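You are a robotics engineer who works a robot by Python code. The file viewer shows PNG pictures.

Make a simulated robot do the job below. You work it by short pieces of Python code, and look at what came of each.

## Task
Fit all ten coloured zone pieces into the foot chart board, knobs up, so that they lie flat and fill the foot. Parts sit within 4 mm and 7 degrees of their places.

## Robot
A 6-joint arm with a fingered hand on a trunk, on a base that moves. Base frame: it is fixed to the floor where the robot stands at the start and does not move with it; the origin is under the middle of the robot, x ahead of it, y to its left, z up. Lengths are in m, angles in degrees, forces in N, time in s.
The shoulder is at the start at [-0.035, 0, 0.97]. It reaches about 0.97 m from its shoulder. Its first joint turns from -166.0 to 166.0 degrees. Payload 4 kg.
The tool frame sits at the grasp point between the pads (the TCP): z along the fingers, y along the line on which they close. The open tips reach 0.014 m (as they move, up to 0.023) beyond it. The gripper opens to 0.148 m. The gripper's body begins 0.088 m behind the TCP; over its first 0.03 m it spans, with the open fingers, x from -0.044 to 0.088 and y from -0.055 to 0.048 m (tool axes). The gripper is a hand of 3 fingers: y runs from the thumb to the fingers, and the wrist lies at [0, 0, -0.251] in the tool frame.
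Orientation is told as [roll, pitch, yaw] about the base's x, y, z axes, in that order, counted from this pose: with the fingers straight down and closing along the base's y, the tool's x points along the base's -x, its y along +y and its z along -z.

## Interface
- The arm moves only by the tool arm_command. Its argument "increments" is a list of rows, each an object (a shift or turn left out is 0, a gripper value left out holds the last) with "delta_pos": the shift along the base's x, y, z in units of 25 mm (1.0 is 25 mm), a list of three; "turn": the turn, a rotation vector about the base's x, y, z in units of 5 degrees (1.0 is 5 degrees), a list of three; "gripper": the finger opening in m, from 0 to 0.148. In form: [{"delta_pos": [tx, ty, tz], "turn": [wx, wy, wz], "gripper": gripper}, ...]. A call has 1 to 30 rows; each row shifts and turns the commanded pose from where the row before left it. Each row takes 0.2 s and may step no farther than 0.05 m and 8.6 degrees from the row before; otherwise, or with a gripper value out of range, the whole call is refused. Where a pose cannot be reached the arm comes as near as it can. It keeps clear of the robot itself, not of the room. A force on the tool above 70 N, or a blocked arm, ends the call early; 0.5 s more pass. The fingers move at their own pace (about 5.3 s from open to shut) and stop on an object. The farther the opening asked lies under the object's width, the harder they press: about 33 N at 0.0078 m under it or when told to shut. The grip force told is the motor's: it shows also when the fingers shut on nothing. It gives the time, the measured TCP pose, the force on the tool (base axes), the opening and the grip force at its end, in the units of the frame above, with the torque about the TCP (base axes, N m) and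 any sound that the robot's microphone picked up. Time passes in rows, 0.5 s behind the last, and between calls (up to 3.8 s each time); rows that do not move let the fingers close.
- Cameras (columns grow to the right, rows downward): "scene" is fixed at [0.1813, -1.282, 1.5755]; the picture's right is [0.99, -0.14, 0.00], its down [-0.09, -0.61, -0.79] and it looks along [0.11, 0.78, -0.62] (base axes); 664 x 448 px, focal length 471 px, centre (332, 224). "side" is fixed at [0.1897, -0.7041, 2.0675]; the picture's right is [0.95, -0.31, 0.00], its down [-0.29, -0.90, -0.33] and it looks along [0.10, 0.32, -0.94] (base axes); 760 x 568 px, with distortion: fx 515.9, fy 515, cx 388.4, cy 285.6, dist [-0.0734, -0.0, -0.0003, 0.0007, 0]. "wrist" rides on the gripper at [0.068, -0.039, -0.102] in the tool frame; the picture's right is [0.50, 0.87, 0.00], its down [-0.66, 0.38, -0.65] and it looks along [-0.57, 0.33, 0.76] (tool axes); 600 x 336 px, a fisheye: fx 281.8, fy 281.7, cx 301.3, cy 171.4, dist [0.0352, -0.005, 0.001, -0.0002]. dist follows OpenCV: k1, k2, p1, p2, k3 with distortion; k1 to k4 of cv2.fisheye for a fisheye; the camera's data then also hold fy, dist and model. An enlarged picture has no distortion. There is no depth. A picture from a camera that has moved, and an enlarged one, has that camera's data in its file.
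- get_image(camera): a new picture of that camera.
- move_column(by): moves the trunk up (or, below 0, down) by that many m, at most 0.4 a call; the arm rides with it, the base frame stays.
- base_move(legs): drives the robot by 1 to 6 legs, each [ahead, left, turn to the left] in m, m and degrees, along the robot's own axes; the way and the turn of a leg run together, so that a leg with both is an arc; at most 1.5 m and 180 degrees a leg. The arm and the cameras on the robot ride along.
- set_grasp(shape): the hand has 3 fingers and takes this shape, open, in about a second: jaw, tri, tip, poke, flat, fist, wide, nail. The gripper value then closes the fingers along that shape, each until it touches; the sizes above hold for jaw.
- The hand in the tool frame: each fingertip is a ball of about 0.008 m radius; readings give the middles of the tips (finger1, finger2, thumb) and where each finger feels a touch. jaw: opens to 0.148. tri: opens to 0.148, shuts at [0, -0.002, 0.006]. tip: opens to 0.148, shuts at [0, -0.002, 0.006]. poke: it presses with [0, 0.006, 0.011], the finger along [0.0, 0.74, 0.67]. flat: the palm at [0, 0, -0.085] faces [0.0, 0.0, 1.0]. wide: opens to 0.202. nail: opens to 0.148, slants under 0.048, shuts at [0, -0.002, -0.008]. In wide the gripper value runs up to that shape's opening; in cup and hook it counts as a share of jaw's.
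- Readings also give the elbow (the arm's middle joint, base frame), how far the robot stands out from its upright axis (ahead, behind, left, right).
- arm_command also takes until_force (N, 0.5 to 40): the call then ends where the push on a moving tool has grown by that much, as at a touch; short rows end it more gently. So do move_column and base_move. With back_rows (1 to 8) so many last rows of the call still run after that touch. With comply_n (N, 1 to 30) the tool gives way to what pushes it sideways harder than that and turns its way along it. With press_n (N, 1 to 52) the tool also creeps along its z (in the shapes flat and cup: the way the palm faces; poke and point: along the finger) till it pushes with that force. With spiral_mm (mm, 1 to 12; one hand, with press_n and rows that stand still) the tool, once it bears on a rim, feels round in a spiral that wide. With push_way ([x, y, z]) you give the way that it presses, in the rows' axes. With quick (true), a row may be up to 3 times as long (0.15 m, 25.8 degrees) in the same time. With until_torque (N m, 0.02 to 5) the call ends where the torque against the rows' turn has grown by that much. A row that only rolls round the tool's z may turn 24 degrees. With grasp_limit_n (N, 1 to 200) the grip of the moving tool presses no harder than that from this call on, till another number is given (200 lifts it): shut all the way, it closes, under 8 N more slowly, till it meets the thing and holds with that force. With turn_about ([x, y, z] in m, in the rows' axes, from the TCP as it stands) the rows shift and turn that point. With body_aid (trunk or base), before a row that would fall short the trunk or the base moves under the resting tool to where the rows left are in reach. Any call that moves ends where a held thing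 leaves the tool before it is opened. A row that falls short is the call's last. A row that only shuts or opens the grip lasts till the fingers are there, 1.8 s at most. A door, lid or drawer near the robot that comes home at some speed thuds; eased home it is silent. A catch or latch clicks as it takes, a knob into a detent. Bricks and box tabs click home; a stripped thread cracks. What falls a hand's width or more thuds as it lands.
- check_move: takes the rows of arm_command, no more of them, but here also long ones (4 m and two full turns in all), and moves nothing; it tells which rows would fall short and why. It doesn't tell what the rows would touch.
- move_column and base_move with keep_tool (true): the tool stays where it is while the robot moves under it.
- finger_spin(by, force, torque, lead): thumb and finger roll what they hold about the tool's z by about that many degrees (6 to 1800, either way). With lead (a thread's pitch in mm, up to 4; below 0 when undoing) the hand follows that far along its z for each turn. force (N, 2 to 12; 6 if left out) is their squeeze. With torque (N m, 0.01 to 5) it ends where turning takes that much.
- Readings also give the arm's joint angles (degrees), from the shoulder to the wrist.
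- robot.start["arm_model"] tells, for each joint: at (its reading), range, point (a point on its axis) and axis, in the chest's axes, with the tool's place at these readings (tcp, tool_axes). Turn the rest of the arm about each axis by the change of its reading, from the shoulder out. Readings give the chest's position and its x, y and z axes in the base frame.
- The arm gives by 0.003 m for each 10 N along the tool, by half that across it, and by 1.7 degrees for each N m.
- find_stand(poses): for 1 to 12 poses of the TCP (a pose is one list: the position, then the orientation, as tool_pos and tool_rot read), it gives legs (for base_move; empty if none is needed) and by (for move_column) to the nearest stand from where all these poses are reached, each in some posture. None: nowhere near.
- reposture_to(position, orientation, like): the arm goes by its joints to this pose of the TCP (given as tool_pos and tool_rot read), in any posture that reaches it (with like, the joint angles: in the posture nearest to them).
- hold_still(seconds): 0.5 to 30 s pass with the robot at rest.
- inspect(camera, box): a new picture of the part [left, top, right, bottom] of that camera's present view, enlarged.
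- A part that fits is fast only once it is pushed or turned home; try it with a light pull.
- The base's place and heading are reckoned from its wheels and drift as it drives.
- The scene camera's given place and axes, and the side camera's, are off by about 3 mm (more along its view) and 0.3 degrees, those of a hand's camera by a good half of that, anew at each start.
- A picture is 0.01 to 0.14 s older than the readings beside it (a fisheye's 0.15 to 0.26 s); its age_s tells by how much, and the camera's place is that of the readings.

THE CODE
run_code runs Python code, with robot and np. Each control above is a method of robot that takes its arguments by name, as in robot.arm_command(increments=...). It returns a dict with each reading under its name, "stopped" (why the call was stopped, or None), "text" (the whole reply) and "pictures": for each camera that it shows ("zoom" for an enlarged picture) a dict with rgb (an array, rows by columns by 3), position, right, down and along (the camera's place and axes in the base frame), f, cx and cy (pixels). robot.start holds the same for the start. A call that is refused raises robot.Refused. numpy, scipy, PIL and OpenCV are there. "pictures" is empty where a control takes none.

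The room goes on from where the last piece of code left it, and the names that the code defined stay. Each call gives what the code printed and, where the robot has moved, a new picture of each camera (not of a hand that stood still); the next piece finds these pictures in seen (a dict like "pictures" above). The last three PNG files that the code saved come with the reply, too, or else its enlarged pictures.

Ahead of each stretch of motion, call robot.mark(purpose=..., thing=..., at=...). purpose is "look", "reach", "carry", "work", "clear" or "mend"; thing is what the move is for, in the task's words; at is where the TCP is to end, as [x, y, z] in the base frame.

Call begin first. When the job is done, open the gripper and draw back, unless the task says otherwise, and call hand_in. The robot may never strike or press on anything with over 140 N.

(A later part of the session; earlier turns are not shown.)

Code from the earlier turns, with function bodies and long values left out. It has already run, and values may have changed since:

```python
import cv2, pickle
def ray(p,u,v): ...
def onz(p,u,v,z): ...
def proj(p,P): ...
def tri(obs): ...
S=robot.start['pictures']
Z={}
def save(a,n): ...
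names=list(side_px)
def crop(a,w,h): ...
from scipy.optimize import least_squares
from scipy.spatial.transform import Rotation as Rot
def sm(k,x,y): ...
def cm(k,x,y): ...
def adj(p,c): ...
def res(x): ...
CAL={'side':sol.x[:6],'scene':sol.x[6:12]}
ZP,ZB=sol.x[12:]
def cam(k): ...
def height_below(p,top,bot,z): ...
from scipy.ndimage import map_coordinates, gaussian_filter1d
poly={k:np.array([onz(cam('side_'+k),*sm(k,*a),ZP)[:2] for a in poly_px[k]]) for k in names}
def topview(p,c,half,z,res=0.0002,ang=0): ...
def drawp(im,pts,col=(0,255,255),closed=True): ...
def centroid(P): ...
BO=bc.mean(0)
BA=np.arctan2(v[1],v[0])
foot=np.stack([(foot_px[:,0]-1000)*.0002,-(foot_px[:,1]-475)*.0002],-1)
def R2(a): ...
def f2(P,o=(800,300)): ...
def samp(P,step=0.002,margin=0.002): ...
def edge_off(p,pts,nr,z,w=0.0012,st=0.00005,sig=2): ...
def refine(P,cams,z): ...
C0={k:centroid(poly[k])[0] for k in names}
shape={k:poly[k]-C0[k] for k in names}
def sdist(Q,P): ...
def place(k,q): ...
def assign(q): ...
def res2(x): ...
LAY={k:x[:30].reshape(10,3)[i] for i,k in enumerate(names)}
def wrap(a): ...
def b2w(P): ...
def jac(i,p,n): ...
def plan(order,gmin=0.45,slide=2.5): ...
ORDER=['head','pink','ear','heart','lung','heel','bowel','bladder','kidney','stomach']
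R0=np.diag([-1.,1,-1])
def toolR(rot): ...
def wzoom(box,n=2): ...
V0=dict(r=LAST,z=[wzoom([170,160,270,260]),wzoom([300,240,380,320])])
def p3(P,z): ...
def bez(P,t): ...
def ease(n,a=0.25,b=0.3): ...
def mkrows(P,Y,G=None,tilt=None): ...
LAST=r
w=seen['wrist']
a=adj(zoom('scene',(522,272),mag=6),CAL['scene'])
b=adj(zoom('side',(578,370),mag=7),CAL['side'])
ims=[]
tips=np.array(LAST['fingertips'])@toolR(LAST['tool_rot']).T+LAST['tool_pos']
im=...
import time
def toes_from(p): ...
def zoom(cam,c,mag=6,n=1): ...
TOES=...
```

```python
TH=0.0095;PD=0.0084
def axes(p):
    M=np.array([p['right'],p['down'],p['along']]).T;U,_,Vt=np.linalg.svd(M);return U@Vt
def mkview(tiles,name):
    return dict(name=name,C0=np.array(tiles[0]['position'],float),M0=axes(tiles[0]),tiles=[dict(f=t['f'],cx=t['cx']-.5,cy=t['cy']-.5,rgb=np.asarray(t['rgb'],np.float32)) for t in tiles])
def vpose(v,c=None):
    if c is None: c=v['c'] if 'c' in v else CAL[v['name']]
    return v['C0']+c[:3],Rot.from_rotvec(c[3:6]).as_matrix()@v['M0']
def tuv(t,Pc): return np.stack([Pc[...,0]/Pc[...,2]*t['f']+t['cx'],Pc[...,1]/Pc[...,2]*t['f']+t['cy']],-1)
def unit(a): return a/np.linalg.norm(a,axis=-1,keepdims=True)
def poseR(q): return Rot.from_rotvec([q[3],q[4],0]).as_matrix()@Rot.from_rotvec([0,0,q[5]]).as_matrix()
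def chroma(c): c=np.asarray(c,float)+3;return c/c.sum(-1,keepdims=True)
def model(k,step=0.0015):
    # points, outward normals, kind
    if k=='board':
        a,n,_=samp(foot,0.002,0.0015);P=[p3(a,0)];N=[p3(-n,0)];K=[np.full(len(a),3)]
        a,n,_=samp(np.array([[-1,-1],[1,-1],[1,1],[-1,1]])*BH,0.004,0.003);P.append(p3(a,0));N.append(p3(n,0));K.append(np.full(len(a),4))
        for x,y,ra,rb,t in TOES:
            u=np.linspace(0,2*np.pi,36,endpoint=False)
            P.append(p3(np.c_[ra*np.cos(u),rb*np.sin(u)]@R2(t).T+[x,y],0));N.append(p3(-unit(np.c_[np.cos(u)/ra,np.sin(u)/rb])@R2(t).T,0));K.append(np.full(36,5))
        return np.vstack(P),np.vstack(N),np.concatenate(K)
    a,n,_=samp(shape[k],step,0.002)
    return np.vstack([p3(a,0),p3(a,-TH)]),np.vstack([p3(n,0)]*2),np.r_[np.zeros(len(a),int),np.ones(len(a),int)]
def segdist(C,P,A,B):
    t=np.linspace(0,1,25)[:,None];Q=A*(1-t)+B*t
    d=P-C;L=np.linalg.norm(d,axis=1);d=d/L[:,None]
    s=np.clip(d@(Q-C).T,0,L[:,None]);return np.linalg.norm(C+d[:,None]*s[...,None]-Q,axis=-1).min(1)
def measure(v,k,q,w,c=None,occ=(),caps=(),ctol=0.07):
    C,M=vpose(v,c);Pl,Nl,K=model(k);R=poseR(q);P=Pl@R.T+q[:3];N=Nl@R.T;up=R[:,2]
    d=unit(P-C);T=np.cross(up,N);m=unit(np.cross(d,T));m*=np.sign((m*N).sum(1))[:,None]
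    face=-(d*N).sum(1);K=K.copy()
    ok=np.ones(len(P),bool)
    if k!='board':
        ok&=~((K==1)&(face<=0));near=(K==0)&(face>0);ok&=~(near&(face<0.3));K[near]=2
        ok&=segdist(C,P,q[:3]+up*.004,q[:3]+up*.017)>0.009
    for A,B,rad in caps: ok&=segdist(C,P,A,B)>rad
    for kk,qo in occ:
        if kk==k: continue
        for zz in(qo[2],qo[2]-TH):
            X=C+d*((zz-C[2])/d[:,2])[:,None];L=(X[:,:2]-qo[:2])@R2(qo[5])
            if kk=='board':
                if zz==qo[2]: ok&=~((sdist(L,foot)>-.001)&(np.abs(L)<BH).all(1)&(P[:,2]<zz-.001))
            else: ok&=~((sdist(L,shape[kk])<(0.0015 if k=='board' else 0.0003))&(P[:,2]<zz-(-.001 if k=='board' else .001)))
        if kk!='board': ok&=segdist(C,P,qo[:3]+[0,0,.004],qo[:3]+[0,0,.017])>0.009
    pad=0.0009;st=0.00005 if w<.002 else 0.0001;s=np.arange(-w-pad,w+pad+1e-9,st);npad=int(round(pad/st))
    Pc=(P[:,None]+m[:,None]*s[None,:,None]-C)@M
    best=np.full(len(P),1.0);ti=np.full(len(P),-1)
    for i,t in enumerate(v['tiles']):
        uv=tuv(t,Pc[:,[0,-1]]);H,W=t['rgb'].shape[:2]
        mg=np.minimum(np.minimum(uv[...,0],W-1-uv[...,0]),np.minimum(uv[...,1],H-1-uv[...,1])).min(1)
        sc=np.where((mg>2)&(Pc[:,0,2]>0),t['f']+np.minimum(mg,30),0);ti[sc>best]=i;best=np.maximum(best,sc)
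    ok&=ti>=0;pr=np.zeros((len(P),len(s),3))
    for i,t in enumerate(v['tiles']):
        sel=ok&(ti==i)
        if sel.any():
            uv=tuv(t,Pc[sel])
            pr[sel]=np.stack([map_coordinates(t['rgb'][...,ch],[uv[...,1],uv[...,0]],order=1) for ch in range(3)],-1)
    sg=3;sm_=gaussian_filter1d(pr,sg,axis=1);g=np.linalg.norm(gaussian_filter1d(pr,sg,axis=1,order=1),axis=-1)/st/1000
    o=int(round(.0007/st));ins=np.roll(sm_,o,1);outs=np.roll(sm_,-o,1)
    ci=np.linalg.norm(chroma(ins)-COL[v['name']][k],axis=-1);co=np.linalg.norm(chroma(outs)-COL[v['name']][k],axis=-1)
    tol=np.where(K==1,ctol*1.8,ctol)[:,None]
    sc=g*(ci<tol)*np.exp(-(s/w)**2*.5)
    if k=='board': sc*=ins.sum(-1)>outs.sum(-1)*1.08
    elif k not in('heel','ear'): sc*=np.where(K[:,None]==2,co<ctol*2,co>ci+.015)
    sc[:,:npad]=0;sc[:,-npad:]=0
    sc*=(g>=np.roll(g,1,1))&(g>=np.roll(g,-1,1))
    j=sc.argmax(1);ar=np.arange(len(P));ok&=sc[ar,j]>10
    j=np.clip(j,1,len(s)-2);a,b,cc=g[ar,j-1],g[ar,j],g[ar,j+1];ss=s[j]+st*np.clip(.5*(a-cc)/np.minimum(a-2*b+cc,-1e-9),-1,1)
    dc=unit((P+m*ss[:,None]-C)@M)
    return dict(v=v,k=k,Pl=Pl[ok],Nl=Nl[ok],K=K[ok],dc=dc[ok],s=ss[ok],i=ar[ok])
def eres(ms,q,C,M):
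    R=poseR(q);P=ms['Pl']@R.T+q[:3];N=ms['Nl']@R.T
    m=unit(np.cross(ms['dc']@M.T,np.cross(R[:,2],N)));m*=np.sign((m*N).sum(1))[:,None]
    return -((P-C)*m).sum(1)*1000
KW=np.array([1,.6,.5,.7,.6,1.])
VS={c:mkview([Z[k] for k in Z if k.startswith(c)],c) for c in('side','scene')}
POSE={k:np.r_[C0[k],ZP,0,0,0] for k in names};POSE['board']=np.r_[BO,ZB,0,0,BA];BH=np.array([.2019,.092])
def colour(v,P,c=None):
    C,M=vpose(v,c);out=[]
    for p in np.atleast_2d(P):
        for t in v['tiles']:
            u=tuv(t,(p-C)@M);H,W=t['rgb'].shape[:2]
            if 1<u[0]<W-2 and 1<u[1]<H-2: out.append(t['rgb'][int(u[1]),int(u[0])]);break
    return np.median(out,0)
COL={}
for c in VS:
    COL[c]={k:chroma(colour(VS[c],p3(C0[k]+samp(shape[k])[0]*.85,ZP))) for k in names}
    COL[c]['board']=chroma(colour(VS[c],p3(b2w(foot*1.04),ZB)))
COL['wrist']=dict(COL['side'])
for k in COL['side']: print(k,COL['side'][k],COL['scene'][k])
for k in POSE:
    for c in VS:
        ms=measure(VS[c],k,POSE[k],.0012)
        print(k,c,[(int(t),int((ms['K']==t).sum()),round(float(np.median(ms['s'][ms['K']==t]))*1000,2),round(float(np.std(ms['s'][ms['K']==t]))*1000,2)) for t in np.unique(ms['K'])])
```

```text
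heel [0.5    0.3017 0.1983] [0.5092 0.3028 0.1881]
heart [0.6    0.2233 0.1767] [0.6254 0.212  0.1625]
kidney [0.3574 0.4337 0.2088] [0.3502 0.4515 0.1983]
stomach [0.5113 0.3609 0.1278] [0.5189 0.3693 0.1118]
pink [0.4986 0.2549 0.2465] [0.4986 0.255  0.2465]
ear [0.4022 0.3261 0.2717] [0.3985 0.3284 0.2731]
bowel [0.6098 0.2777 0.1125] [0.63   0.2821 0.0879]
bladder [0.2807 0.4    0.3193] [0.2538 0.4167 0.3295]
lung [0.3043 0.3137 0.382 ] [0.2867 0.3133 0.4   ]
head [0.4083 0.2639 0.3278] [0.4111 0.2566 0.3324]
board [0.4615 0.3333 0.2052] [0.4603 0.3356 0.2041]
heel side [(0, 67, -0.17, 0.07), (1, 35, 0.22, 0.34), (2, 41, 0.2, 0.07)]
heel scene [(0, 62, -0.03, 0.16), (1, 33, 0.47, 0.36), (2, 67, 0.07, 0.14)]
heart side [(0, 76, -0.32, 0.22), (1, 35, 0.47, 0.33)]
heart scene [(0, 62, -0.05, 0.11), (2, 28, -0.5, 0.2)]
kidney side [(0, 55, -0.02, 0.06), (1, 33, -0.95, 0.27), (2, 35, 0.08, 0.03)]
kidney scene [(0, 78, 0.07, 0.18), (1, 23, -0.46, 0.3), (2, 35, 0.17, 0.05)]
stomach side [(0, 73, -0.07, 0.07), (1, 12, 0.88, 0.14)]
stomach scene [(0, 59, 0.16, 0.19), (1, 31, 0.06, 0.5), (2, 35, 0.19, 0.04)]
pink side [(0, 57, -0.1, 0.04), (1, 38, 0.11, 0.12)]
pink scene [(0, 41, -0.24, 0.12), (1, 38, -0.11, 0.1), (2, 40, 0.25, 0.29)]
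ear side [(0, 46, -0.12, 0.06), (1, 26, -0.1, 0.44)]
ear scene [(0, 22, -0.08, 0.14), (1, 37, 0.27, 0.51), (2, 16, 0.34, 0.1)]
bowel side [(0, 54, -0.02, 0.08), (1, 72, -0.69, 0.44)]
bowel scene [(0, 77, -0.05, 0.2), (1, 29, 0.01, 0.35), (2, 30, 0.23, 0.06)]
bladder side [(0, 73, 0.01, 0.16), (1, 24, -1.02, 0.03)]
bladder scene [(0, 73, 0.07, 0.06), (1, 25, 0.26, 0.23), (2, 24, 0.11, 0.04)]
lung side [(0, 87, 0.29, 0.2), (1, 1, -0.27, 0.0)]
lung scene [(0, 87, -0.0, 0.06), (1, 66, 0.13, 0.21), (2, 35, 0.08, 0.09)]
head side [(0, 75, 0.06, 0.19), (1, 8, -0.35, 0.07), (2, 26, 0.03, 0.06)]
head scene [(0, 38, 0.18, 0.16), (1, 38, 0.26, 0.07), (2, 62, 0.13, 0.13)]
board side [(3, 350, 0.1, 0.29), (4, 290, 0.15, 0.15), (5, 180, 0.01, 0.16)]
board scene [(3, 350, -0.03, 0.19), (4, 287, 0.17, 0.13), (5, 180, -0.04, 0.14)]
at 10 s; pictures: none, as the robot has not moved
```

```python
KW=np.array([1,.15,.5,.6,.6,1.]);KB=np.array([0,0,.15,0,0,0])
def wres(ms,q,C,M): return (eres(ms,q,C,M)-KB[ms['K']])*KW[ms['K']]/.15
objs=names+['board']
def unpack(x):
    Q={k:np.r_[x[14+3*i:16+3*i],x[13] if k=='board' else x[12],0,0,x[16+3*i]] for i,k in enumerate(objs)}
    return dict(side=x[:6],scene=x[6:12]),Q
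def refit_poly(P,mss,q,sgn=1,kinds=(0,2)):
    lines=[];_,nr,idx=samp(P)
    L_=np.vstack([m['Pl'] for m in mss]);K=np.concatenate([m['K'] for m in mss]);o=[]
    for m in mss:
        C,M=vpose(m['v']);R=poseR(m.get('q',q));qq_=m.get('q',q);d=m['dc']@M.T@R;Cl=(C-qq_[:3])@R
        X=Cl+d*((m['Pl'][:,2]-Cl[2])/d[:,2])[:,None];o.append(sgn*((X-m['Pl'])*m['Nl']).sum(1)-KB[m['K']]/1000)
    o=np.concatenate(o)
    for i in range(len(P)):
        a,b=P[i],P[(i+1)%len(P)];L=np.linalg.norm(b-a);t=(b-a)/L;n=nr[idx==i][0]
        s=(L_[:,:2]-a)@t/L;sel=(np.abs((L_[:,:2]-a)@n)<1e-6)&(s>0)&(s<1)&np.isin(K,kinds)
        r=least_squares(lambda x:np.r_[(x[0]*(1-s[sel])+x[1]*s[sel]-o[sel])*KW[K[sel]]/0.00015,(x[0]-x[1])/(0.0005 if L>.022 else .00007),x/.001],[0,0],loss='soft_l1',x_scale=1e-3).x
        lines.append((a+n*r[0],b+n*r[1]))
    out=[]
    for i in range(len(P)):
        (a,b),(c,d)=lines[i-1],lines[i];t1=unit(b-a);t2=unit(d-c)
        out.append(b+t1*np.linalg.solve(np.array([t1,-t2]).T,c-b)[0] if abs(t1[0]*t2[1]-t1[1]*t2[0])>0.6 else (b+c)/2)
    return np.array(out)
BH=BH+.00015
for it in range(2):
    MS=[measure(VS[c],k,POSE[k],.0009) for k in objs for c in VS]
    def rj(x):
        cal,Q=unpack(x);cm_={c:vpose(VS[c],cal[c]) for c in VS}
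        r=[wres(m,Q[m['k']],*cm_[m['v']['name']]) for m in MS]
        r=np.concatenate(r);r=np.sign(r)*np.sqrt(2*(np.sqrt(1+r*r)-1))*.3
        return np.r_[r,x[0:3]/.003,x[3:6]/.0044,x[6:9]/.003,x[9:12]/.0044,(x[12]-.857)/.0003]
    x=np.r_[CAL['side'],CAL['scene'],ZP,ZB,np.concatenate([POSE[k][[0,1,5]] for k in objs])]
    so=least_squares(rj,x,x_scale=1e-3);CAL,POSE=unpack(so.x);ZP,ZB=so.x[12:14]
    print(so.x[:14],so.fun.std())
    MS=[measure(VS[c],k,POSE[k],.0007) for k in objs for c in VS]
    for k in names:
        new=refit_poly(shape[k],[m for m in MS if m['k']==k],POSE[k]);c=centroid(new)[0];shape[k]=new-c;POSE[k][:2]+=R2(POSE[k][5])@c
    new=refit_poly(foot,[m for m in MS if m['k']=='board' and m['v']['name']=='scene'],POSE['board'],-1,(3,));print('foot change',np.abs(new-foot).max(),(new-foot).mean(0));foot=new
for k in objs: print(k,POSE[k])
for m in MS:
    e=eres(m,POSE[m['k']],*vpose(m['v']));print(m['k'],m['v']['name'],[(int(t),round(float(np.median(e[m['K']==t])),2),round(float(np.std(e[m['K']==t])),2)) for t in np.unique(m['K']) if t!=1])
def wview(boxes): 
    v=mkview([wzoom(b,1) for b in boxes],'wrist');v['r']={k:x for k,x in LAST.items() if k!='pictures'};v['c']=np.zeros(6);return v
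GRID=[[x,y,x+120,y+120] for x in(40,140,240,340,440) for y in(0,108,216)]
W1=wview(GRID)
def show(v,items,box=None,size=900,mss=(),gain=1.3):
    # equidistant mosaic with overlay
    C,M=vpose(v)
    allp=np.vstack([(model(k)[0]@poseR(q).T+q[:3]) for k,q in items]) if box is None else box
    dc=unit((allp-C)@M);ax=unit(unit(dc.min(0)+dc.max(0)));e1=unit(np.cross([0,1,0],ax));e2=np.cross(ax,e1);B=np.array([e1,e2,ax])
    def eq(d): d=d@B.T;r=np.hypot(d[...,0],d[...,1])+1e-12;return d[...,:2]*(np.arctan2(r,d[...,2])/r)[...,None]
    u=eq(dc);lo,hi=u.min(0),u.max(0);mid=(lo+hi)/2;hw=(hi-lo).max()*.58;sc=size/2/hw
    g=(np.arange(size)-size/2)/sc;X,Y=np.meshgrid(g+mid[0],g+mid[1]);r=np.hypot(X,Y)+1e-12
    D=np.stack([X/r*np.sin(r),Y/r*np.sin(r),np.cos(r)],-1)@B;im=np.zeros((size,size,3),np.float32)
    for t in sorted(v['tiles'],key=lambda t:t['f']):
        uv=tuv(t,D).astype(np.float32);H,W=t['rgb'].shape[:2];ok=(D[...,2]>0)&(uv[...,0]>=0)&(uv[...,0]<=W-1)&(uv[...,1]>=0)&(uv[...,1]<=H-1)
        if ok.any(): im[ok]=cv2.remap(t['rgb'],uv[...,0],uv[...,1],cv2.INTER_LINEAR)[ok]
    im=np.clip(im*gain,0,255).astype(np.uint8);px=lambda d:(eq(d)-mid)*sc+size/2
    for k,q in items:
        P=p3(samp(foot if k=='board' else shape[k],.002,0)[0],0)@poseR(q).T+q[:3];drawp(im,px((P-C)@M))
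    for m in mss:
        if m['v'] is v:
            for p,kk in zip(px(m['dc']),m['K']): cv2.circle(im,tuple(np.round(p*16).astype(int)),24,(255,0,0) if kk==1 else (255,255,0),-1,cv2.LINE_AA,4)
    return im
def fitcam(v,ks,ws=(.008,.004,.002,.001),prior=(.004,.01),occ=(),caps=()):
    c0=v['c'].copy()
    for w in ws:
        mss=[measure(v,k,POSE[k],w,occ=occ,caps=caps) for k in ks]
        def f(c):
            C,M=vpose(v,c);return np.r_[np.concatenate([wres(m,POSE[m['k']],C,M) for m in mss]),(c-c0)[:3]/prior[0]*3,(c-c0)[3:]/prior[1]*3]
        so=least_squares(f,v['c'],x_scale=1e-3,loss='cauchy' if w<.003 else 'soft_l1',f_scale=max(1,w*1000));v['c']=so.x
    print('cam',v['name'],(v['c'][:3]*1000).round(2),np.degrees(v['c'][3:]).round(2),'n',len(so.fun),'mad',round(np.median(np.abs(so.fun))*.15,3))
    return mss
print({k:chroma(colour(W1,p3(POSE[k][:2]+samp(shape[k])[0]*.6,ZP))) for k in('bladder','bowel','lung')})
mss=fitcam(W1,['board','lung','bladder','bowel'],ws=(.012,.008,.004,.002,.001))
save(show(W1,[(k,POSE[k]) for k in['board','lung','bladder','bowel']],size=1400,mss=mss),'a.png')
```

```text
[ 0.0003 -0.0004 -0.0005 -0.0003 -0.0006 -0.0012 -0.0003  0.0003 -0.0001  0.0003 -0.002   0.0016  0.857   0.8669] 0.1610783135481446
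foot change 0.0003316885674137793 [ 0.     -0.0001]
[ 0.0003 -0.0002 -0.0003 -0.0006 -0.0006 -0.0013 -0.0003  0.0002  0.0001  0.0002 -0.002   0.0016  0.857   0.867 ] 0.13858082465439198
foot change 7.866278944815286e-05 [-0. -0.]
heel [ 0.5569 -0.0347  0.857   0.      0.     -0.0012]
heart [ 0.6833 -0.0463  0.857   0.      0.     -0.0016]
kidney [ 0.5244 -0.1326  0.857   0.      0.      0.0013]
stomach [ 0.6106 -0.2059  0.857   0.      0.     -0.0002]
pink [ 0.4257 -0.2006  0.857   0.      0.     -0.0004]
ear [ 0.3674 -0.3696  0.857   0.      0.     -0.0008]
bowel [ 0.3186 -0.5298  0.857   0.      0.     -0.0027]
bladder [ 0.4479 -0.5217  0.857   0.      0.     -0.0015]
lung [ 0.5513 -0.5891  0.857   0.      0.     -0.0016]
head [ 0.6604 -0.6411  0.857   0.      0.     -0.0016]
board [ 0.416  -0.7458  0.867   0.      0.     -0.3615]
heel side [(0, -0.02, 0.07), (2, 0.17, 0.09)]
heel scene [(0, -0.0, 0.08), (2, 0.08, 0.07)]
heart side [(0, -0.18, 0.08)]
heart scene [(0, -0.06, 0.12), (2, 0.15, 0.17)]
kidney side [(0, 0.01, 0.04), (2, 0.0, 0.03)]
kidney scene [(0, 0.0, 0.12), (2, 0.18, 0.05)]
stomach side [(0, 0.01, 0.06)]
stomach scene [(0, -0.0, 0.06), (2, 0.09, 0.05)]
pink side [(0, 0.02, 0.05)]
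pink scene [(0, -0.04, 0.05), (2, 0.11, 0.05)]
ear side [(0, -0.03, 0.05)]
ear scene [(0, 0.04, 0.08), (2, 0.16, 0.09)]
bowel side [(0, -0.05, 0.04)]
bowel scene [(0, 0.05, 0.07), (2, 0.1, 0.06)]
bladder side [(0, -0.03, 0.04)]
bladder scene [(0, 0.02, 0.03), (2, 0.1, 0.04)]
lung side [(0, 0.04, 0.04)]
lung scene [(0, 0.01, 0.06), (2, 0.1, 0.08)]
head side [(0, -0.04, 0.07), (2, 0.1, 0.06)]
head scene [(0, 0.06, 0.1), (2, 0.26, 0.09)]
board side [(3, 0.07, 0.18), (4, 0.04, 0.07), (5, -0.01, 0.06)]
board scene [(3, 0.0, 0.08), (4, 0.02, 0.13), (5, -0.05, 0.1)]
{'bladder': array([0.212 , 0.4332, 0.3548]), 'bowel': array([0.6468, 0.2851, 0.0681]), 'lung': array([0.3745, 0.3147, 0.3108])}
cam wrist [7.23 1.91 0.96] [ 0.18  0.11 -0.54] n 833 mad 0.062
at 10 s; pictures: a.png
```

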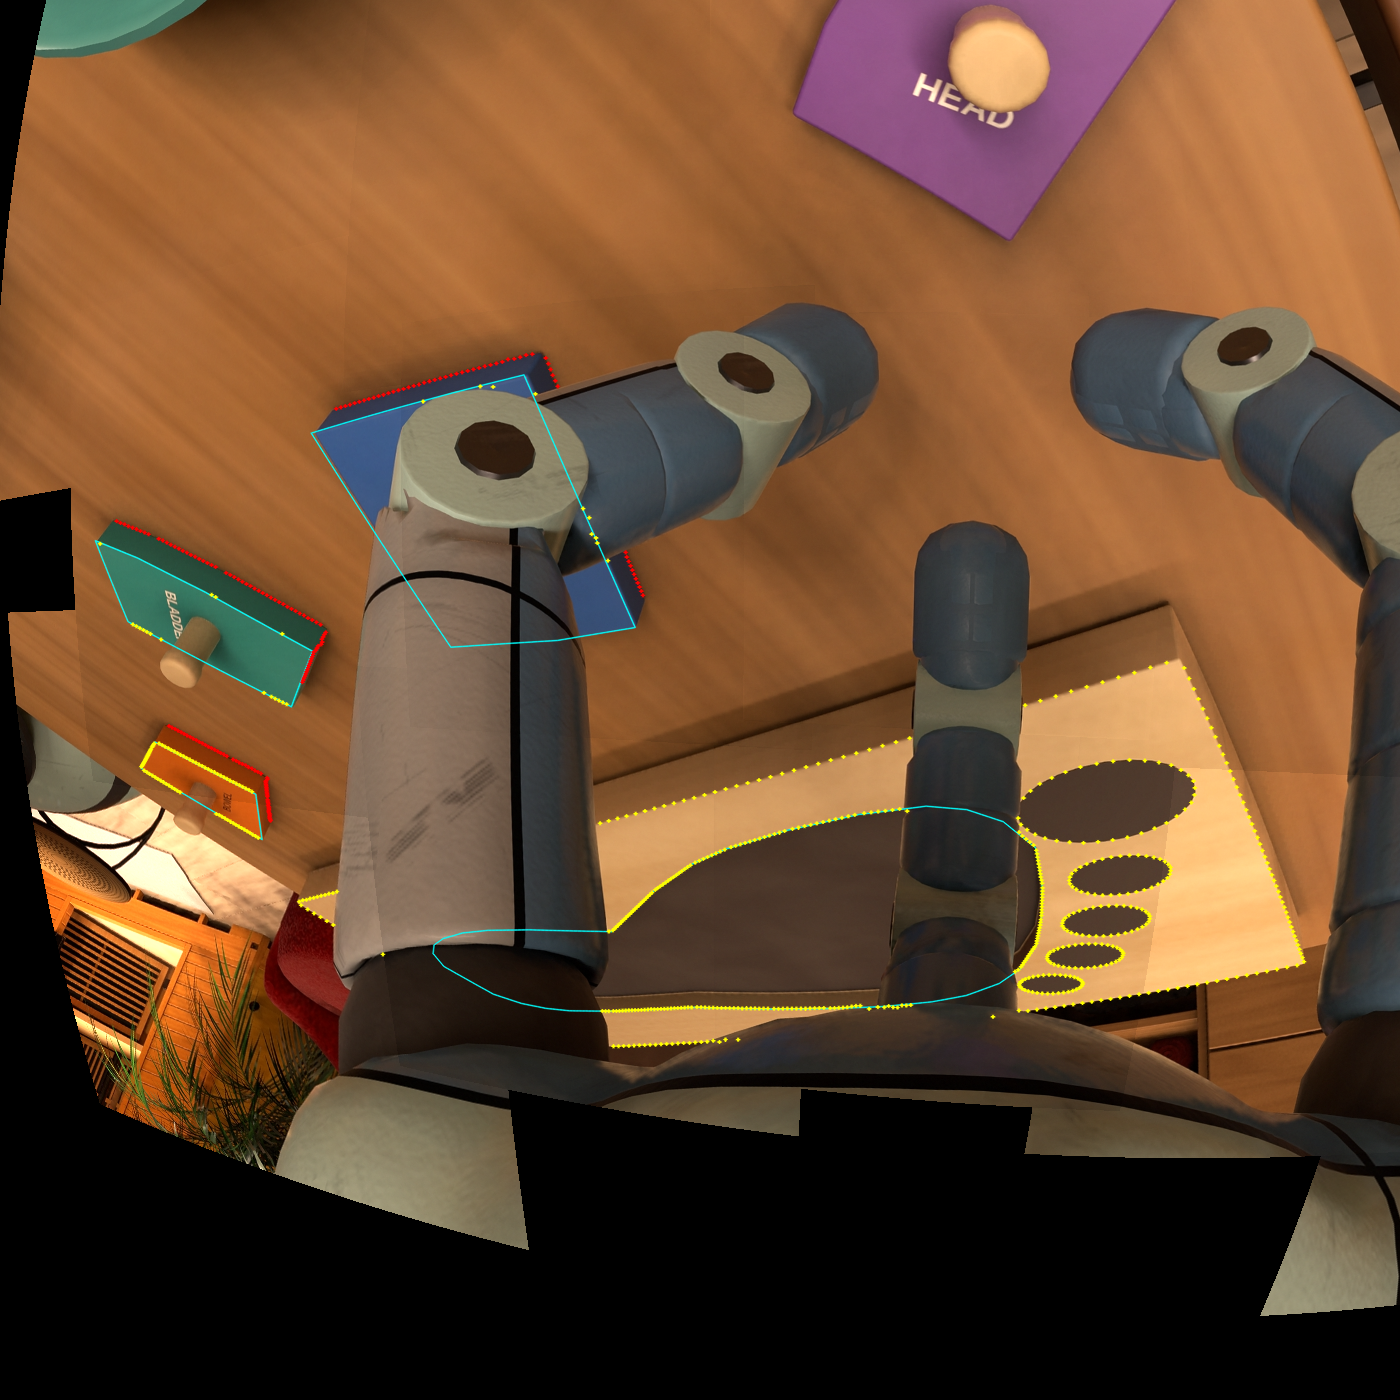

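```python
for k in names: COL['wrist'][k]=COL['scene'][k]+1.2*(COL['scene'][k]-COL['side'][k])
def fview(c,P,mag=8,n=2):
    return mkview([zoom(c,proj(S[c],p),mag=mag,n=n) for p in np.atleast_2d(P)],c)
def bp(v,u,vv,z,t=0):
    C,M=vpose(v);t=v['tiles'][t];d=M@[(u-t['cx'])/t['f'],(vv-t['cy'])/t['f'],1];return C+d*(z-C[2])/d[2]
def fitobj(k,q,views,free=(0,1,5),ws=(.004,.002,.001,.0007),occ=(),caps=(),prior=(.01,.01,.003,.05,.05,.2),quiet=False):
    q=np.array(q,float);q0=q.copy();free=list(free)
    for w in ws:
        mss=[measure(v,k,q,w,occ=occ,caps=caps,ctol=.08) for v in views];cm_=[vpose(v) for v in views]
        def f(x):
            p=q.copy();p[free]=x
            return np.r_[np.concatenate([wres(m,p,*c) for m,c in zip(mss,cm_)]),((p-q0)/prior)[free]*3]
        so=least_squares(f,q[free],x_scale=np.array([1e-3]*3+[.02]*3)[free],loss='cauchy' if w<.003 else 'soft_l1',f_scale=max(1,w*1000));q[free]=so.x
    sd=np.zeros(6);sd[free]=np.sqrt(np.diag(np.linalg.pinv(so.jac.T@so.jac)))*3
    if not quiet: print(k,q[:3].round(4),np.degrees(q[3:]).round(2),'n',[int((m['K']!=1).sum()) for m in mss],'mad',[round(float(np.median(np.abs(wres(m,q,*c)[m['K']!=1])))*.15,2) if (m['K']!=1).any() else None for m,c in zip(mss,cm_)],'sd',(sd[:3]*1000).round(2),np.degrees(sd[3:]).round(2))
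    return q,mss
def rig(A,B):
    A=np.asarray(A);B=np.asarray(B);a=A-A.mean(0);b=B-B.mean(0);t=np.arctan2((a[:,0]*b[:,1]-a[:,1]*b[:,0]).sum(),(a*b).sum());return B.mean(0)-R2(t)@A.mean(0),t
va=mkview([zoom('scene',(522,272),mag=6)],'scene')
c,t=rig(shape['head'][[6,7]],[bp(va,469,267,ZP)[:2],bp(va,323,303,ZP)[:2]]);print(c,np.degrees(t))
vs=fview('scene',np.r_[c,ZP])
q,mss=fitobj('head',np.r_[c,ZP,0,0,t],[vs]);fitobj('head',q,[W1]);fitobj('head',q,[vs,W1],free=range(6))
q,mss=fitobj('head',q,[vs,W1]);print('moved',q[:2]-POSE['head'][:2]);POSE['head']=q
def fit_tips(v,w=.003):
    r=v['r'];Rt=toolR(r['tool_rot']);tips=np.array(r['fingertips']);Ct=(v['C0']-r['tool_pos'])@Rt;Mt=Rt.T@v['M0']
    x=np.r_[0,0,0,.008]
    for w in(.003,.0015,.0008):
        obs=[]
        for tp in tips:
            d=unit(tp-Ct-x[:3]);a=unit(np.r_[-unit(tp[:2]),1]);a=unit(a-d*(a@d));b=np.cross(d,a)
            for th in np.radians(np.arange(-65,66,5)):
                s=np.arange(-w,w,.00005);Pc=(tp+np.outer(x[3]+s,a*np.cos(th)+b*np.sin(th))-Ct-x[:3])@Mt
                for t in sorted(v['tiles'],key=lambda t:-t['f']):
                    uv=tuv(t,Pc)
                    if uv.min()>1 and uv.max()<598:
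                        pr=np.stack([map_coordinates(t['rgb'][...,ch],[uv[:,1],uv[:,0]],order=1) for ch in range(3)],-1)
                        g=np.linalg.norm(gaussian_filter1d(pr,2,axis=0,order=1),axis=1);obs.append((tp,Mt@unit(Pc[g.argmax()])));break
        T=np.array([o[0] for o in obs]);D=np.array([o[1] for o in obs])
        so=least_squares(lambda x:np.r_[(np.linalg.norm(np.cross(T-Ct-x[:3],D),axis=1)-x[3])/.0001,x[:3]/.002],x,loss='cauchy',x_scale=1e-3);x=so.x
    print('cam in tool',Ct,'corr',(x*1000).round(2),'mad',np.median(np.abs(so.fun))*.1)
    return Ct+x[:3],Mt
HC,HM=fit_tips(W1)
def tool_in_W(v):
    C,M=vpose(v);Rt=M@HM.T;return C-Rt@HC,Rt
tp,Rt=tool_in_W(W1);print('tool in W',tp,'minus reading',tp-LAST['tool_pos'],Rot.from_matrix(Rt@R0).as_euler('xyz',degrees=True))
save(np.hstack([show(vs,[('head',q)],mss=mss,size=700),show(W1,[('head',q)],mss=mss,size=700)]),'a.png')
for k in('pink','ear','lung','bladder','bowel','kidney','stomach','heel','heart'):
    q2,_=fitobj(k,POSE[k],[fview('scene',POSE[k][:3],n=1)],quiet=True);print(k,((q2-POSE[k])[:2]*1000).round(2),end='; ')
```

```text
[ 0.7063 -0.6141] 2.701829969397669
head [ 0.7074 -0.6135  0.857 ] [0. 0. 3.] n [58] mad [0.02] sd [0.26 0.17 0.  ] [0.   0.   0.62]
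head [ 0.707  -0.6142  0.857 ] [0.   0.   2.67] n [79] mad [0.08] sd [0.11 0.11 0.  ] [0.   0.   0.28]
head [ 0.7072 -0.6141  0.8576] [-0.04 -0.2   2.8 ] n [57, 79] mad [0.04, 0.06] sd [0.16 0.08 0.19] [0.53 0.65 0.25]
head [ 0.7071 -0.614   0.857 ] [0.   0.   3.11] n [58, 79] mad [0.19, 0.07] sd [0.11 0.09 0.  ] [0.   0.   0.28]
moved [0.0466 0.0271]
cam in tool [ 0.0669 -0.0377 -0.102 ] corr [-2.79 -2.15  3.96  8.78] mad 0.1288295332667142
tool in W [ 0.6713 -0.638   0.9156] minus reading [0.0097 0.0011 0.0049] [  -0.1947   -0.2731 -169.9359]
pink [-0.05 -0.1 ]; ear [0.11 0.07]; lung [-0.15 -0.1 ]; bladder [-0.1   0.04]; bowel [-0.03 -0.01]; kidney [-0.15 -0.21]; stomach [-0.12 -0.11]; heel [-0.1  -0.07]; heart [-0.3  -0.04];
at 10 s; pictures: a.png
```

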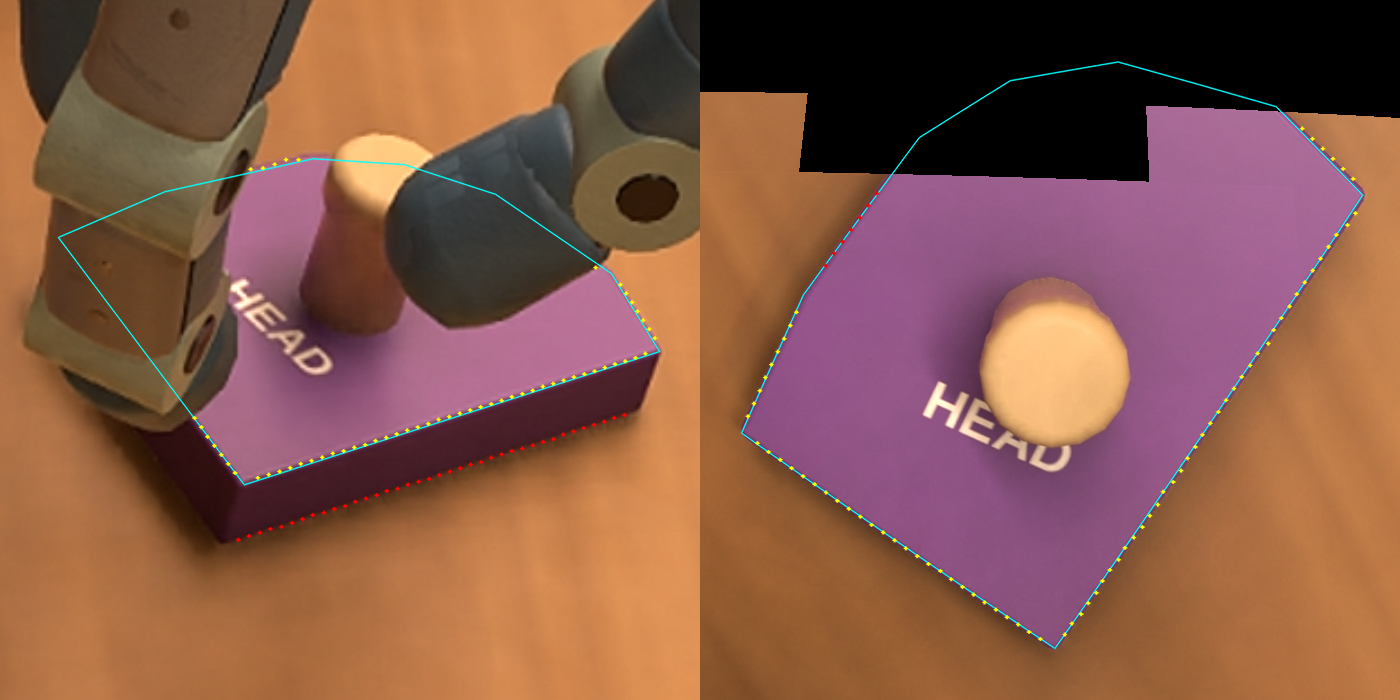

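```python
tipsT=np.array(LAST['fingertips'])
tA=tipsT@Rt.T+tp;tB=tipsT@toolR(LAST['tool_rot']).T+LAST['tool_pos']
ims=[]
for c in('scene','side'):
    v=fview(c,tA.mean(0),mag=12);C,M=vpose(v);t=v['tiles'][0];im=np.clip(t['rgb']*1.6,0,255).astype(np.uint8)
    for T_,col in((tA,(0,255,255)),(tB,(255,255,0))):
        for p in T_:
            pc=(p-C)@M;cv2.circle(im,tuple(np.round(tuv(t,pc)).astype(int)),int(.0085*t['f']/pc[2]),col,1)
    ims.append(crop(im,600,448))
v=wview([[230,80,380,230]]);v['c']=W1['c'];C,M=vpose(v);t=v['tiles'][0];im=np.clip(t['rgb']*1.6,0,255).astype(np.uint8)
for p in tA:
    pc=(p-C)@M;cv2.circle(im,tuple(np.round(tuv(t,pc)).astype(int)),int(.0085*t['f']/pc[2]),(0,255,255),1)
for p in tB:
    pc=(p-v['C0'])@v['M0'];cv2.circle(im,tuple(np.round(tuv(t,pc)).astype(int)),int(.0085*t['f']/pc[2]),(255,255,0),1)
ims.append(crop(im,600,448));save(np.hstack(ims),'a.png')
W0=mkview(V0['z'],'wrist');W0['c']=np.zeros(6);W0['r']=V0['r']
mss=fitcam(W0,['board','bladder','bowel','pink','kidney','heel'],ws=(.004,.002,.001))
tp0,Rt0=tool_in_W(W0);print(tp0-V0['r']['tool_pos'],Rot.from_matrix(Rt0@R0).as_euler('xyz',degrees=True),V0['r']['tool_rot'])
print((W0['C0']-V0['r']['tool_pos'])@toolR(V0['r']['tool_rot']),(S['wrist']['position']-robot.start['tool_pos'])@toolR([0,0,0]))
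```

```text
cam wrist [ 1.8  -1.44  0.65] [-0.06  0.16 -0.06] n 324 mad 0.059
[-0.0032  0.0001  0.0049] [-0.034   0.1321  0.2847] [0.1, 0.1, 0.2]
[ 0.069  -0.0381 -0.1024] [ 0.067  -0.0398 -0.1028]
at 10 s; pictures: a.png
```

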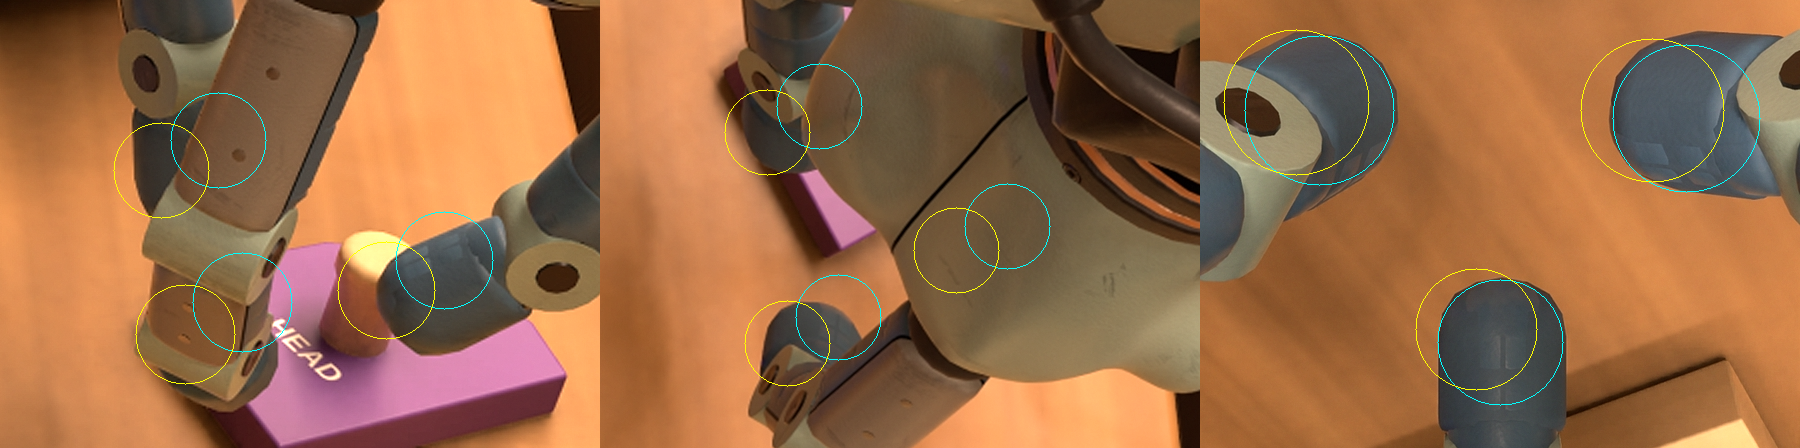

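```python
HC=np.array([.0681,-.0422,-.1033]);HN=np.array([.068,-.039,-.102])
HM=toolR([0,0,0]).T@axes(S['wrist'])
def rob_pose(p):
    Rt=axes(p)@HM.T;return p['position']-Rt@HN,Rot.from_matrix(Rt@R0).as_euler('xyz',degrees=True)
print(rob_pose(seen['wrist']))
def run(rows,**kw):
    global LAST
    r=robot.arm_command(increments=rows,**kw);LAST=r
    keep=[l for l in r['text'].split('\n') if not l.startswith(('elbow','stands','chest axes','trunk','robot x','joints allow'))]
    print(' | '.join(keep))
    p=r['pictures'].get('wrist') or robot.get_image(camera='wrist')['pictures']['wrist']
    r['fine']=rob_pose(p);print('fine',r['fine'][0],r['fine'][1].round(2));return r
tp,Rt=tool_in_W(W1);ZG=ZP+.018
d=np.r_[POSE['head'][:2],ZG]-tp;d[:2]=R2(np.radians(.5))@d[:2];print(tp,d)
s=np.r_[0,ease(9,.25,.55)]
P=[bez([[0,0,0],[d[0],d[1],0],[d[0],d[1],0],[d[0],d[1],d[2]*.5],d],t) for t in s]
print(np.array(P)-d)
rows=mkrows(P,np.zeros(10),[None]*4+[.026]*5);ck=robot.check_move(increments=rows)['text'];print(ck)
if ck.startswith('every'):
    robot.mark(purpose='reach',thing='HEAD zone piece',at=[float(a) for a in LAST['tool_pos']+d])
    run(rows)
    W2=wview(GRID);W2['c']=W1['c'].copy();mss=fitcam(W2,['board','head','lung','bladder'],ws=(.004,.002,.001))
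    tp,Rt=tool_in_W(W2);print('tool-knob',(tp-POSE['head'][:3])*1000)
    vs=fview('scene',POSE['head'][:3]+[0,0,.01])
    save(np.hstack([show(vs,[('head',POSE['head'])],size=700),show(W2,[('head',POSE['head'])],mss=mss,size=700)]),'a.png')
```

```text
(array([ 0.6609, -0.6408,  0.9108]), array([  -0.0032,   -0.2186, -169.2645]))
[ 0.6679 -0.6411  0.9104] [ 0.0389  0.0275 -0.0354]
[[-0.0389 -0.0275  0.0354]
 [-0.0329 -0.0232  0.0354]
 [-0.019  -0.0134  0.0351]
 [-0.007  -0.0049  0.0329]
 [-0.0018 -0.0013  0.0275]
 [-0.0003 -0.0002  0.0195]
 [-0.     -0.      0.0116]
 [-0.     -0.      0.0052]
 [-0.     -0.      0.0013]
 [ 0.      0.      0.    ]]
every row is in reach
fingertips at the last pose, as now bent (base frame): [[0.723, -0.62, 0.87], [0.684, -0.628, 0.87], [0.697, -0.589, 0.87]]
t: 12.4 | tool_pos: [0.7011, -0.6121, 0.8763] | tool_rot: [0.0, -0.2, -169.5] | wrist_force: [0.0, 1.2, -1.2] | moment: [-0.02, -0.01, -0.04] | gripper_width: 0.0258 | grasp_force: 0.1 | shape: tri | fingertips: [[0.0183, 0.01, 0.0058], [-0.0183, 0.01, 0.0057], [-0.0003, -0.0208, 0.0055]] | joint angles: [30.4, 46.5, 0.0, 41.9, 5.9, 81.4, 49.1] | chest position: [0.0704, -0.2904, 0.9755]
fine [ 0.7011 -0.6114  0.8758] [  -0.03   -0.18 -169.48]
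cam wrist [6.19 1.16 0.62] [ 0.11  0.06 -0.  ] n 545 mad 0.074
tool-knob [ 0.6379  0.8317 18.0785]
at 12 s; pictures: scene, wrist, side, a.png
```

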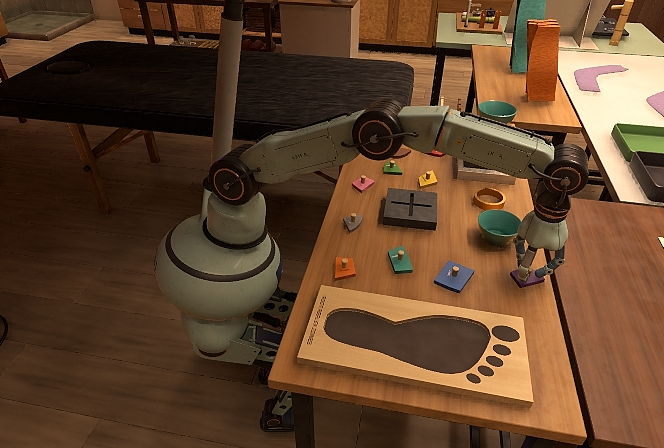

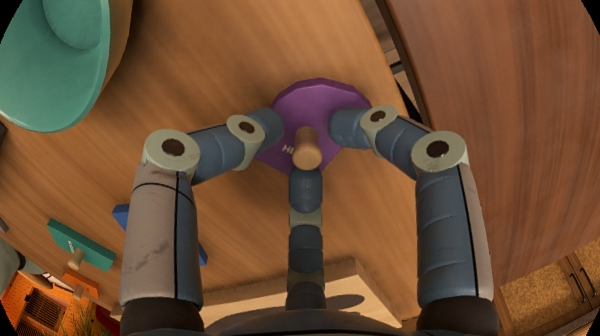

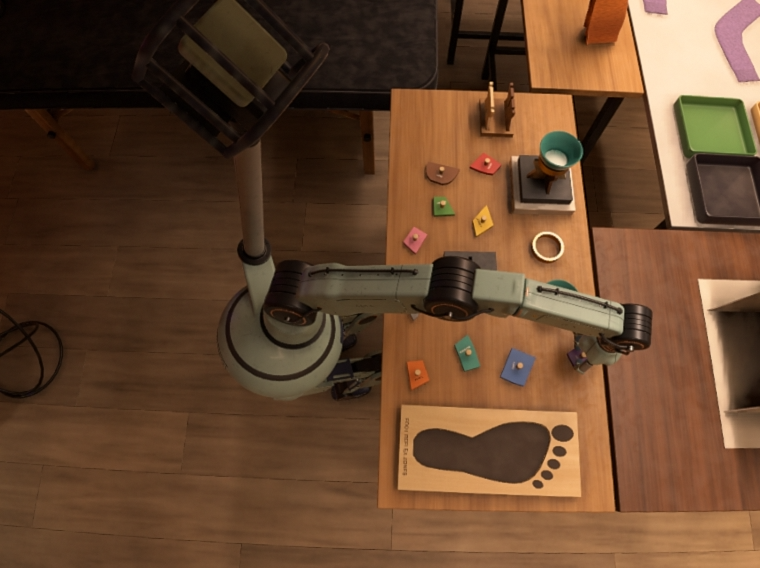

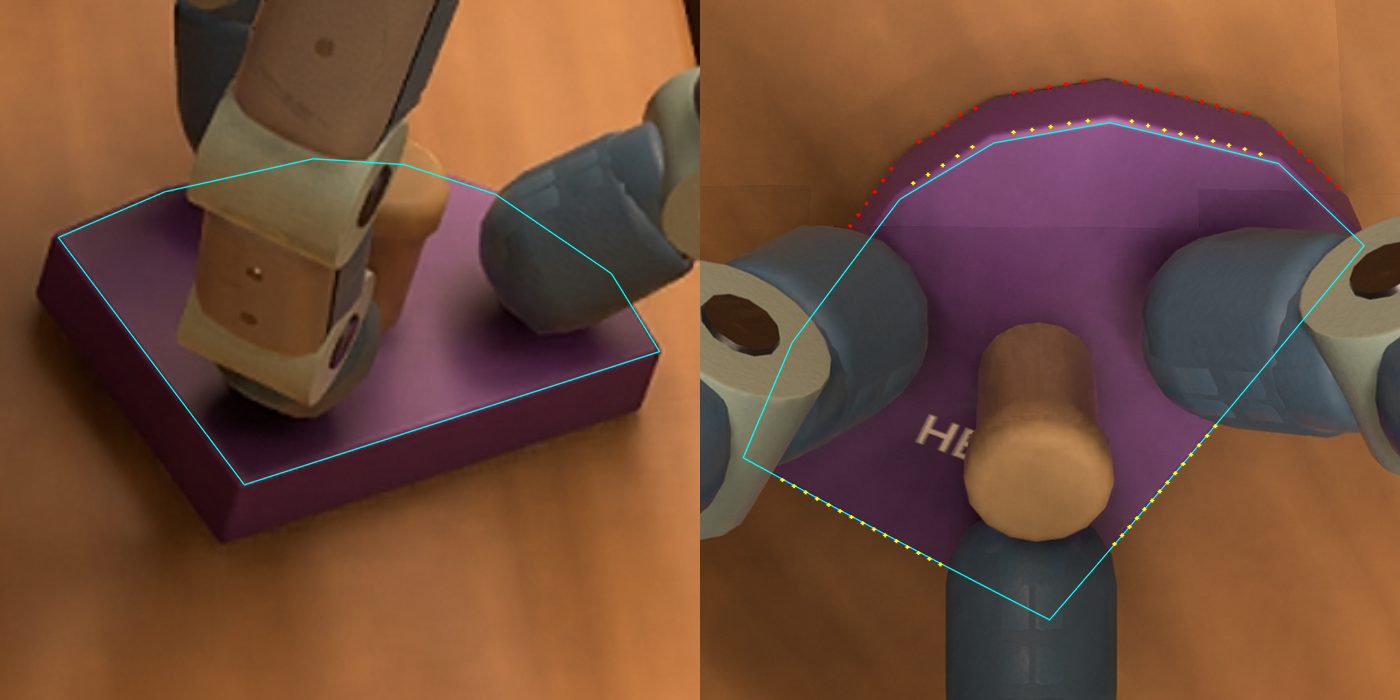

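```python
run([dict(gripper=0.004)],grasp_limit_n=15)
W3=wview(GRID);W3['c']=W2['c'].copy();mss=fitcam(W3,['board','lung','bladder','bowel'],ws=(.004,.002,.001))
vs=fview('scene',POSE['head'][:3]+[0,0,.01])
q,mss=fitobj('head',POSE['head'],[vs,W3],free=range(6),ws=(.002,.001,.0007))
tp,Rt=tool_in_W(W3);print('piece in tool',(q[:3]-tp)@Rt*1000,'moved',(q-POSE['head'])[:3]*1000)
save(np.hstack([show(vs,[('head',q)],mss=mss,size=700),show(W3,[('head',q)],mss=mss,size=700)]),'a.png')
QH=q
# refreshed layout
SP={k:samp(shape[k],0.003,0.004)[0] for k in names}
x=np.r_[np.array([LAY[k] for k in names]).ravel(),.0013,.0007]
AS=assign(x[:30].reshape(10,3));s2=least_squares(res2,x,x_scale=1e-3,loss='soft_l1',f_scale=.3);x=s2.x
print('gaps',x[30:]*1000,'rms',s2.fun.std());LAY={k:x[:30].reshape(10,3)[i] for i,k in enumerate(names)}
x=plan(ORDER)
for k in ORDER:
    i=names.index(k);print(k,x[3*i:3*i+2].round(2),x[30+3*i:32+3*i].round(2),x[60+i].round(2))
```

```text
t: 13.7 | tool_pos: [0.7011, -0.6122, 0.8763] | tool_rot: [0.0, -0.2, -169.5] | wrist_force: [-0.3, 0.6, -0.3] | mean force: [-0.05, -0.09, 0.0] | moment: [0.0, 0.0, 0.0] | gripper_width: 0.0104 | grasp_force: 15.7 | shape: tri | fingertips: [[0.0101, 0.0054, 0.0052], [-0.0107, 0.0057, 0.0044], [-0.0002, -0.0099, 0.0046]] | touch: [[0.0056, 0.0033, 0.0048], [-0.005, 0.0042, 0.005], [-0.0004, -0.0043, 0.0052]] | joint angles: [30.4, 46.5, 0.0, 42.0, 5.9, 81.4, 49.1] | chest position: [0.0704, -0.2904, 0.9755]
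fine [ 0.7011 -0.6114  0.8758] [  -0.02   -0.18 -169.48]
cam wrist [6.01 2.5  0.24] [-0.03 -0.02  0.14] n 609 mad 0.044
head [ 0.708  -0.6129  0.8581] [1.03 0.58 7.07] n [81, 35] mad [0.09, 0.19] sd [0.23 0.19 0.22] [0.84 0.51 0.84]
piece in tool [ 0.1446  0.693  16.6551] moved [0.9788 1.1044 1.0833]
gaps [1.3523 0.7644] rms 0.20247004186181874
head [0.38 0.11] [-2.12 -2.39] 1.8
pink [0.71 0.92] [-1.79 -1.14] 1.8
ear [0.47 0.03] [-2.03  0.87] 1.8
heart [1.3 0.5] [-1.2 -2. ] 1.8
lung [1.57 1.31] [0.06 0.62] 1.32
heel [ 0.98 -0.54] [ 3.48 -0.05] 1.15
bowel [ 0.12 -0.4 ] [2.62 2.1 ] 1.8
bladder [ 0.22 -1.22] [ 0.86 -0.71] 1.15
kidney [ 2.   -0.87] [0.99 0.91] 1.8
stomach [-0.85 -2.  ] [ 0.72 -0.76] 1.66
at 14 s; pictures: scene, wrist, side, a.png
```

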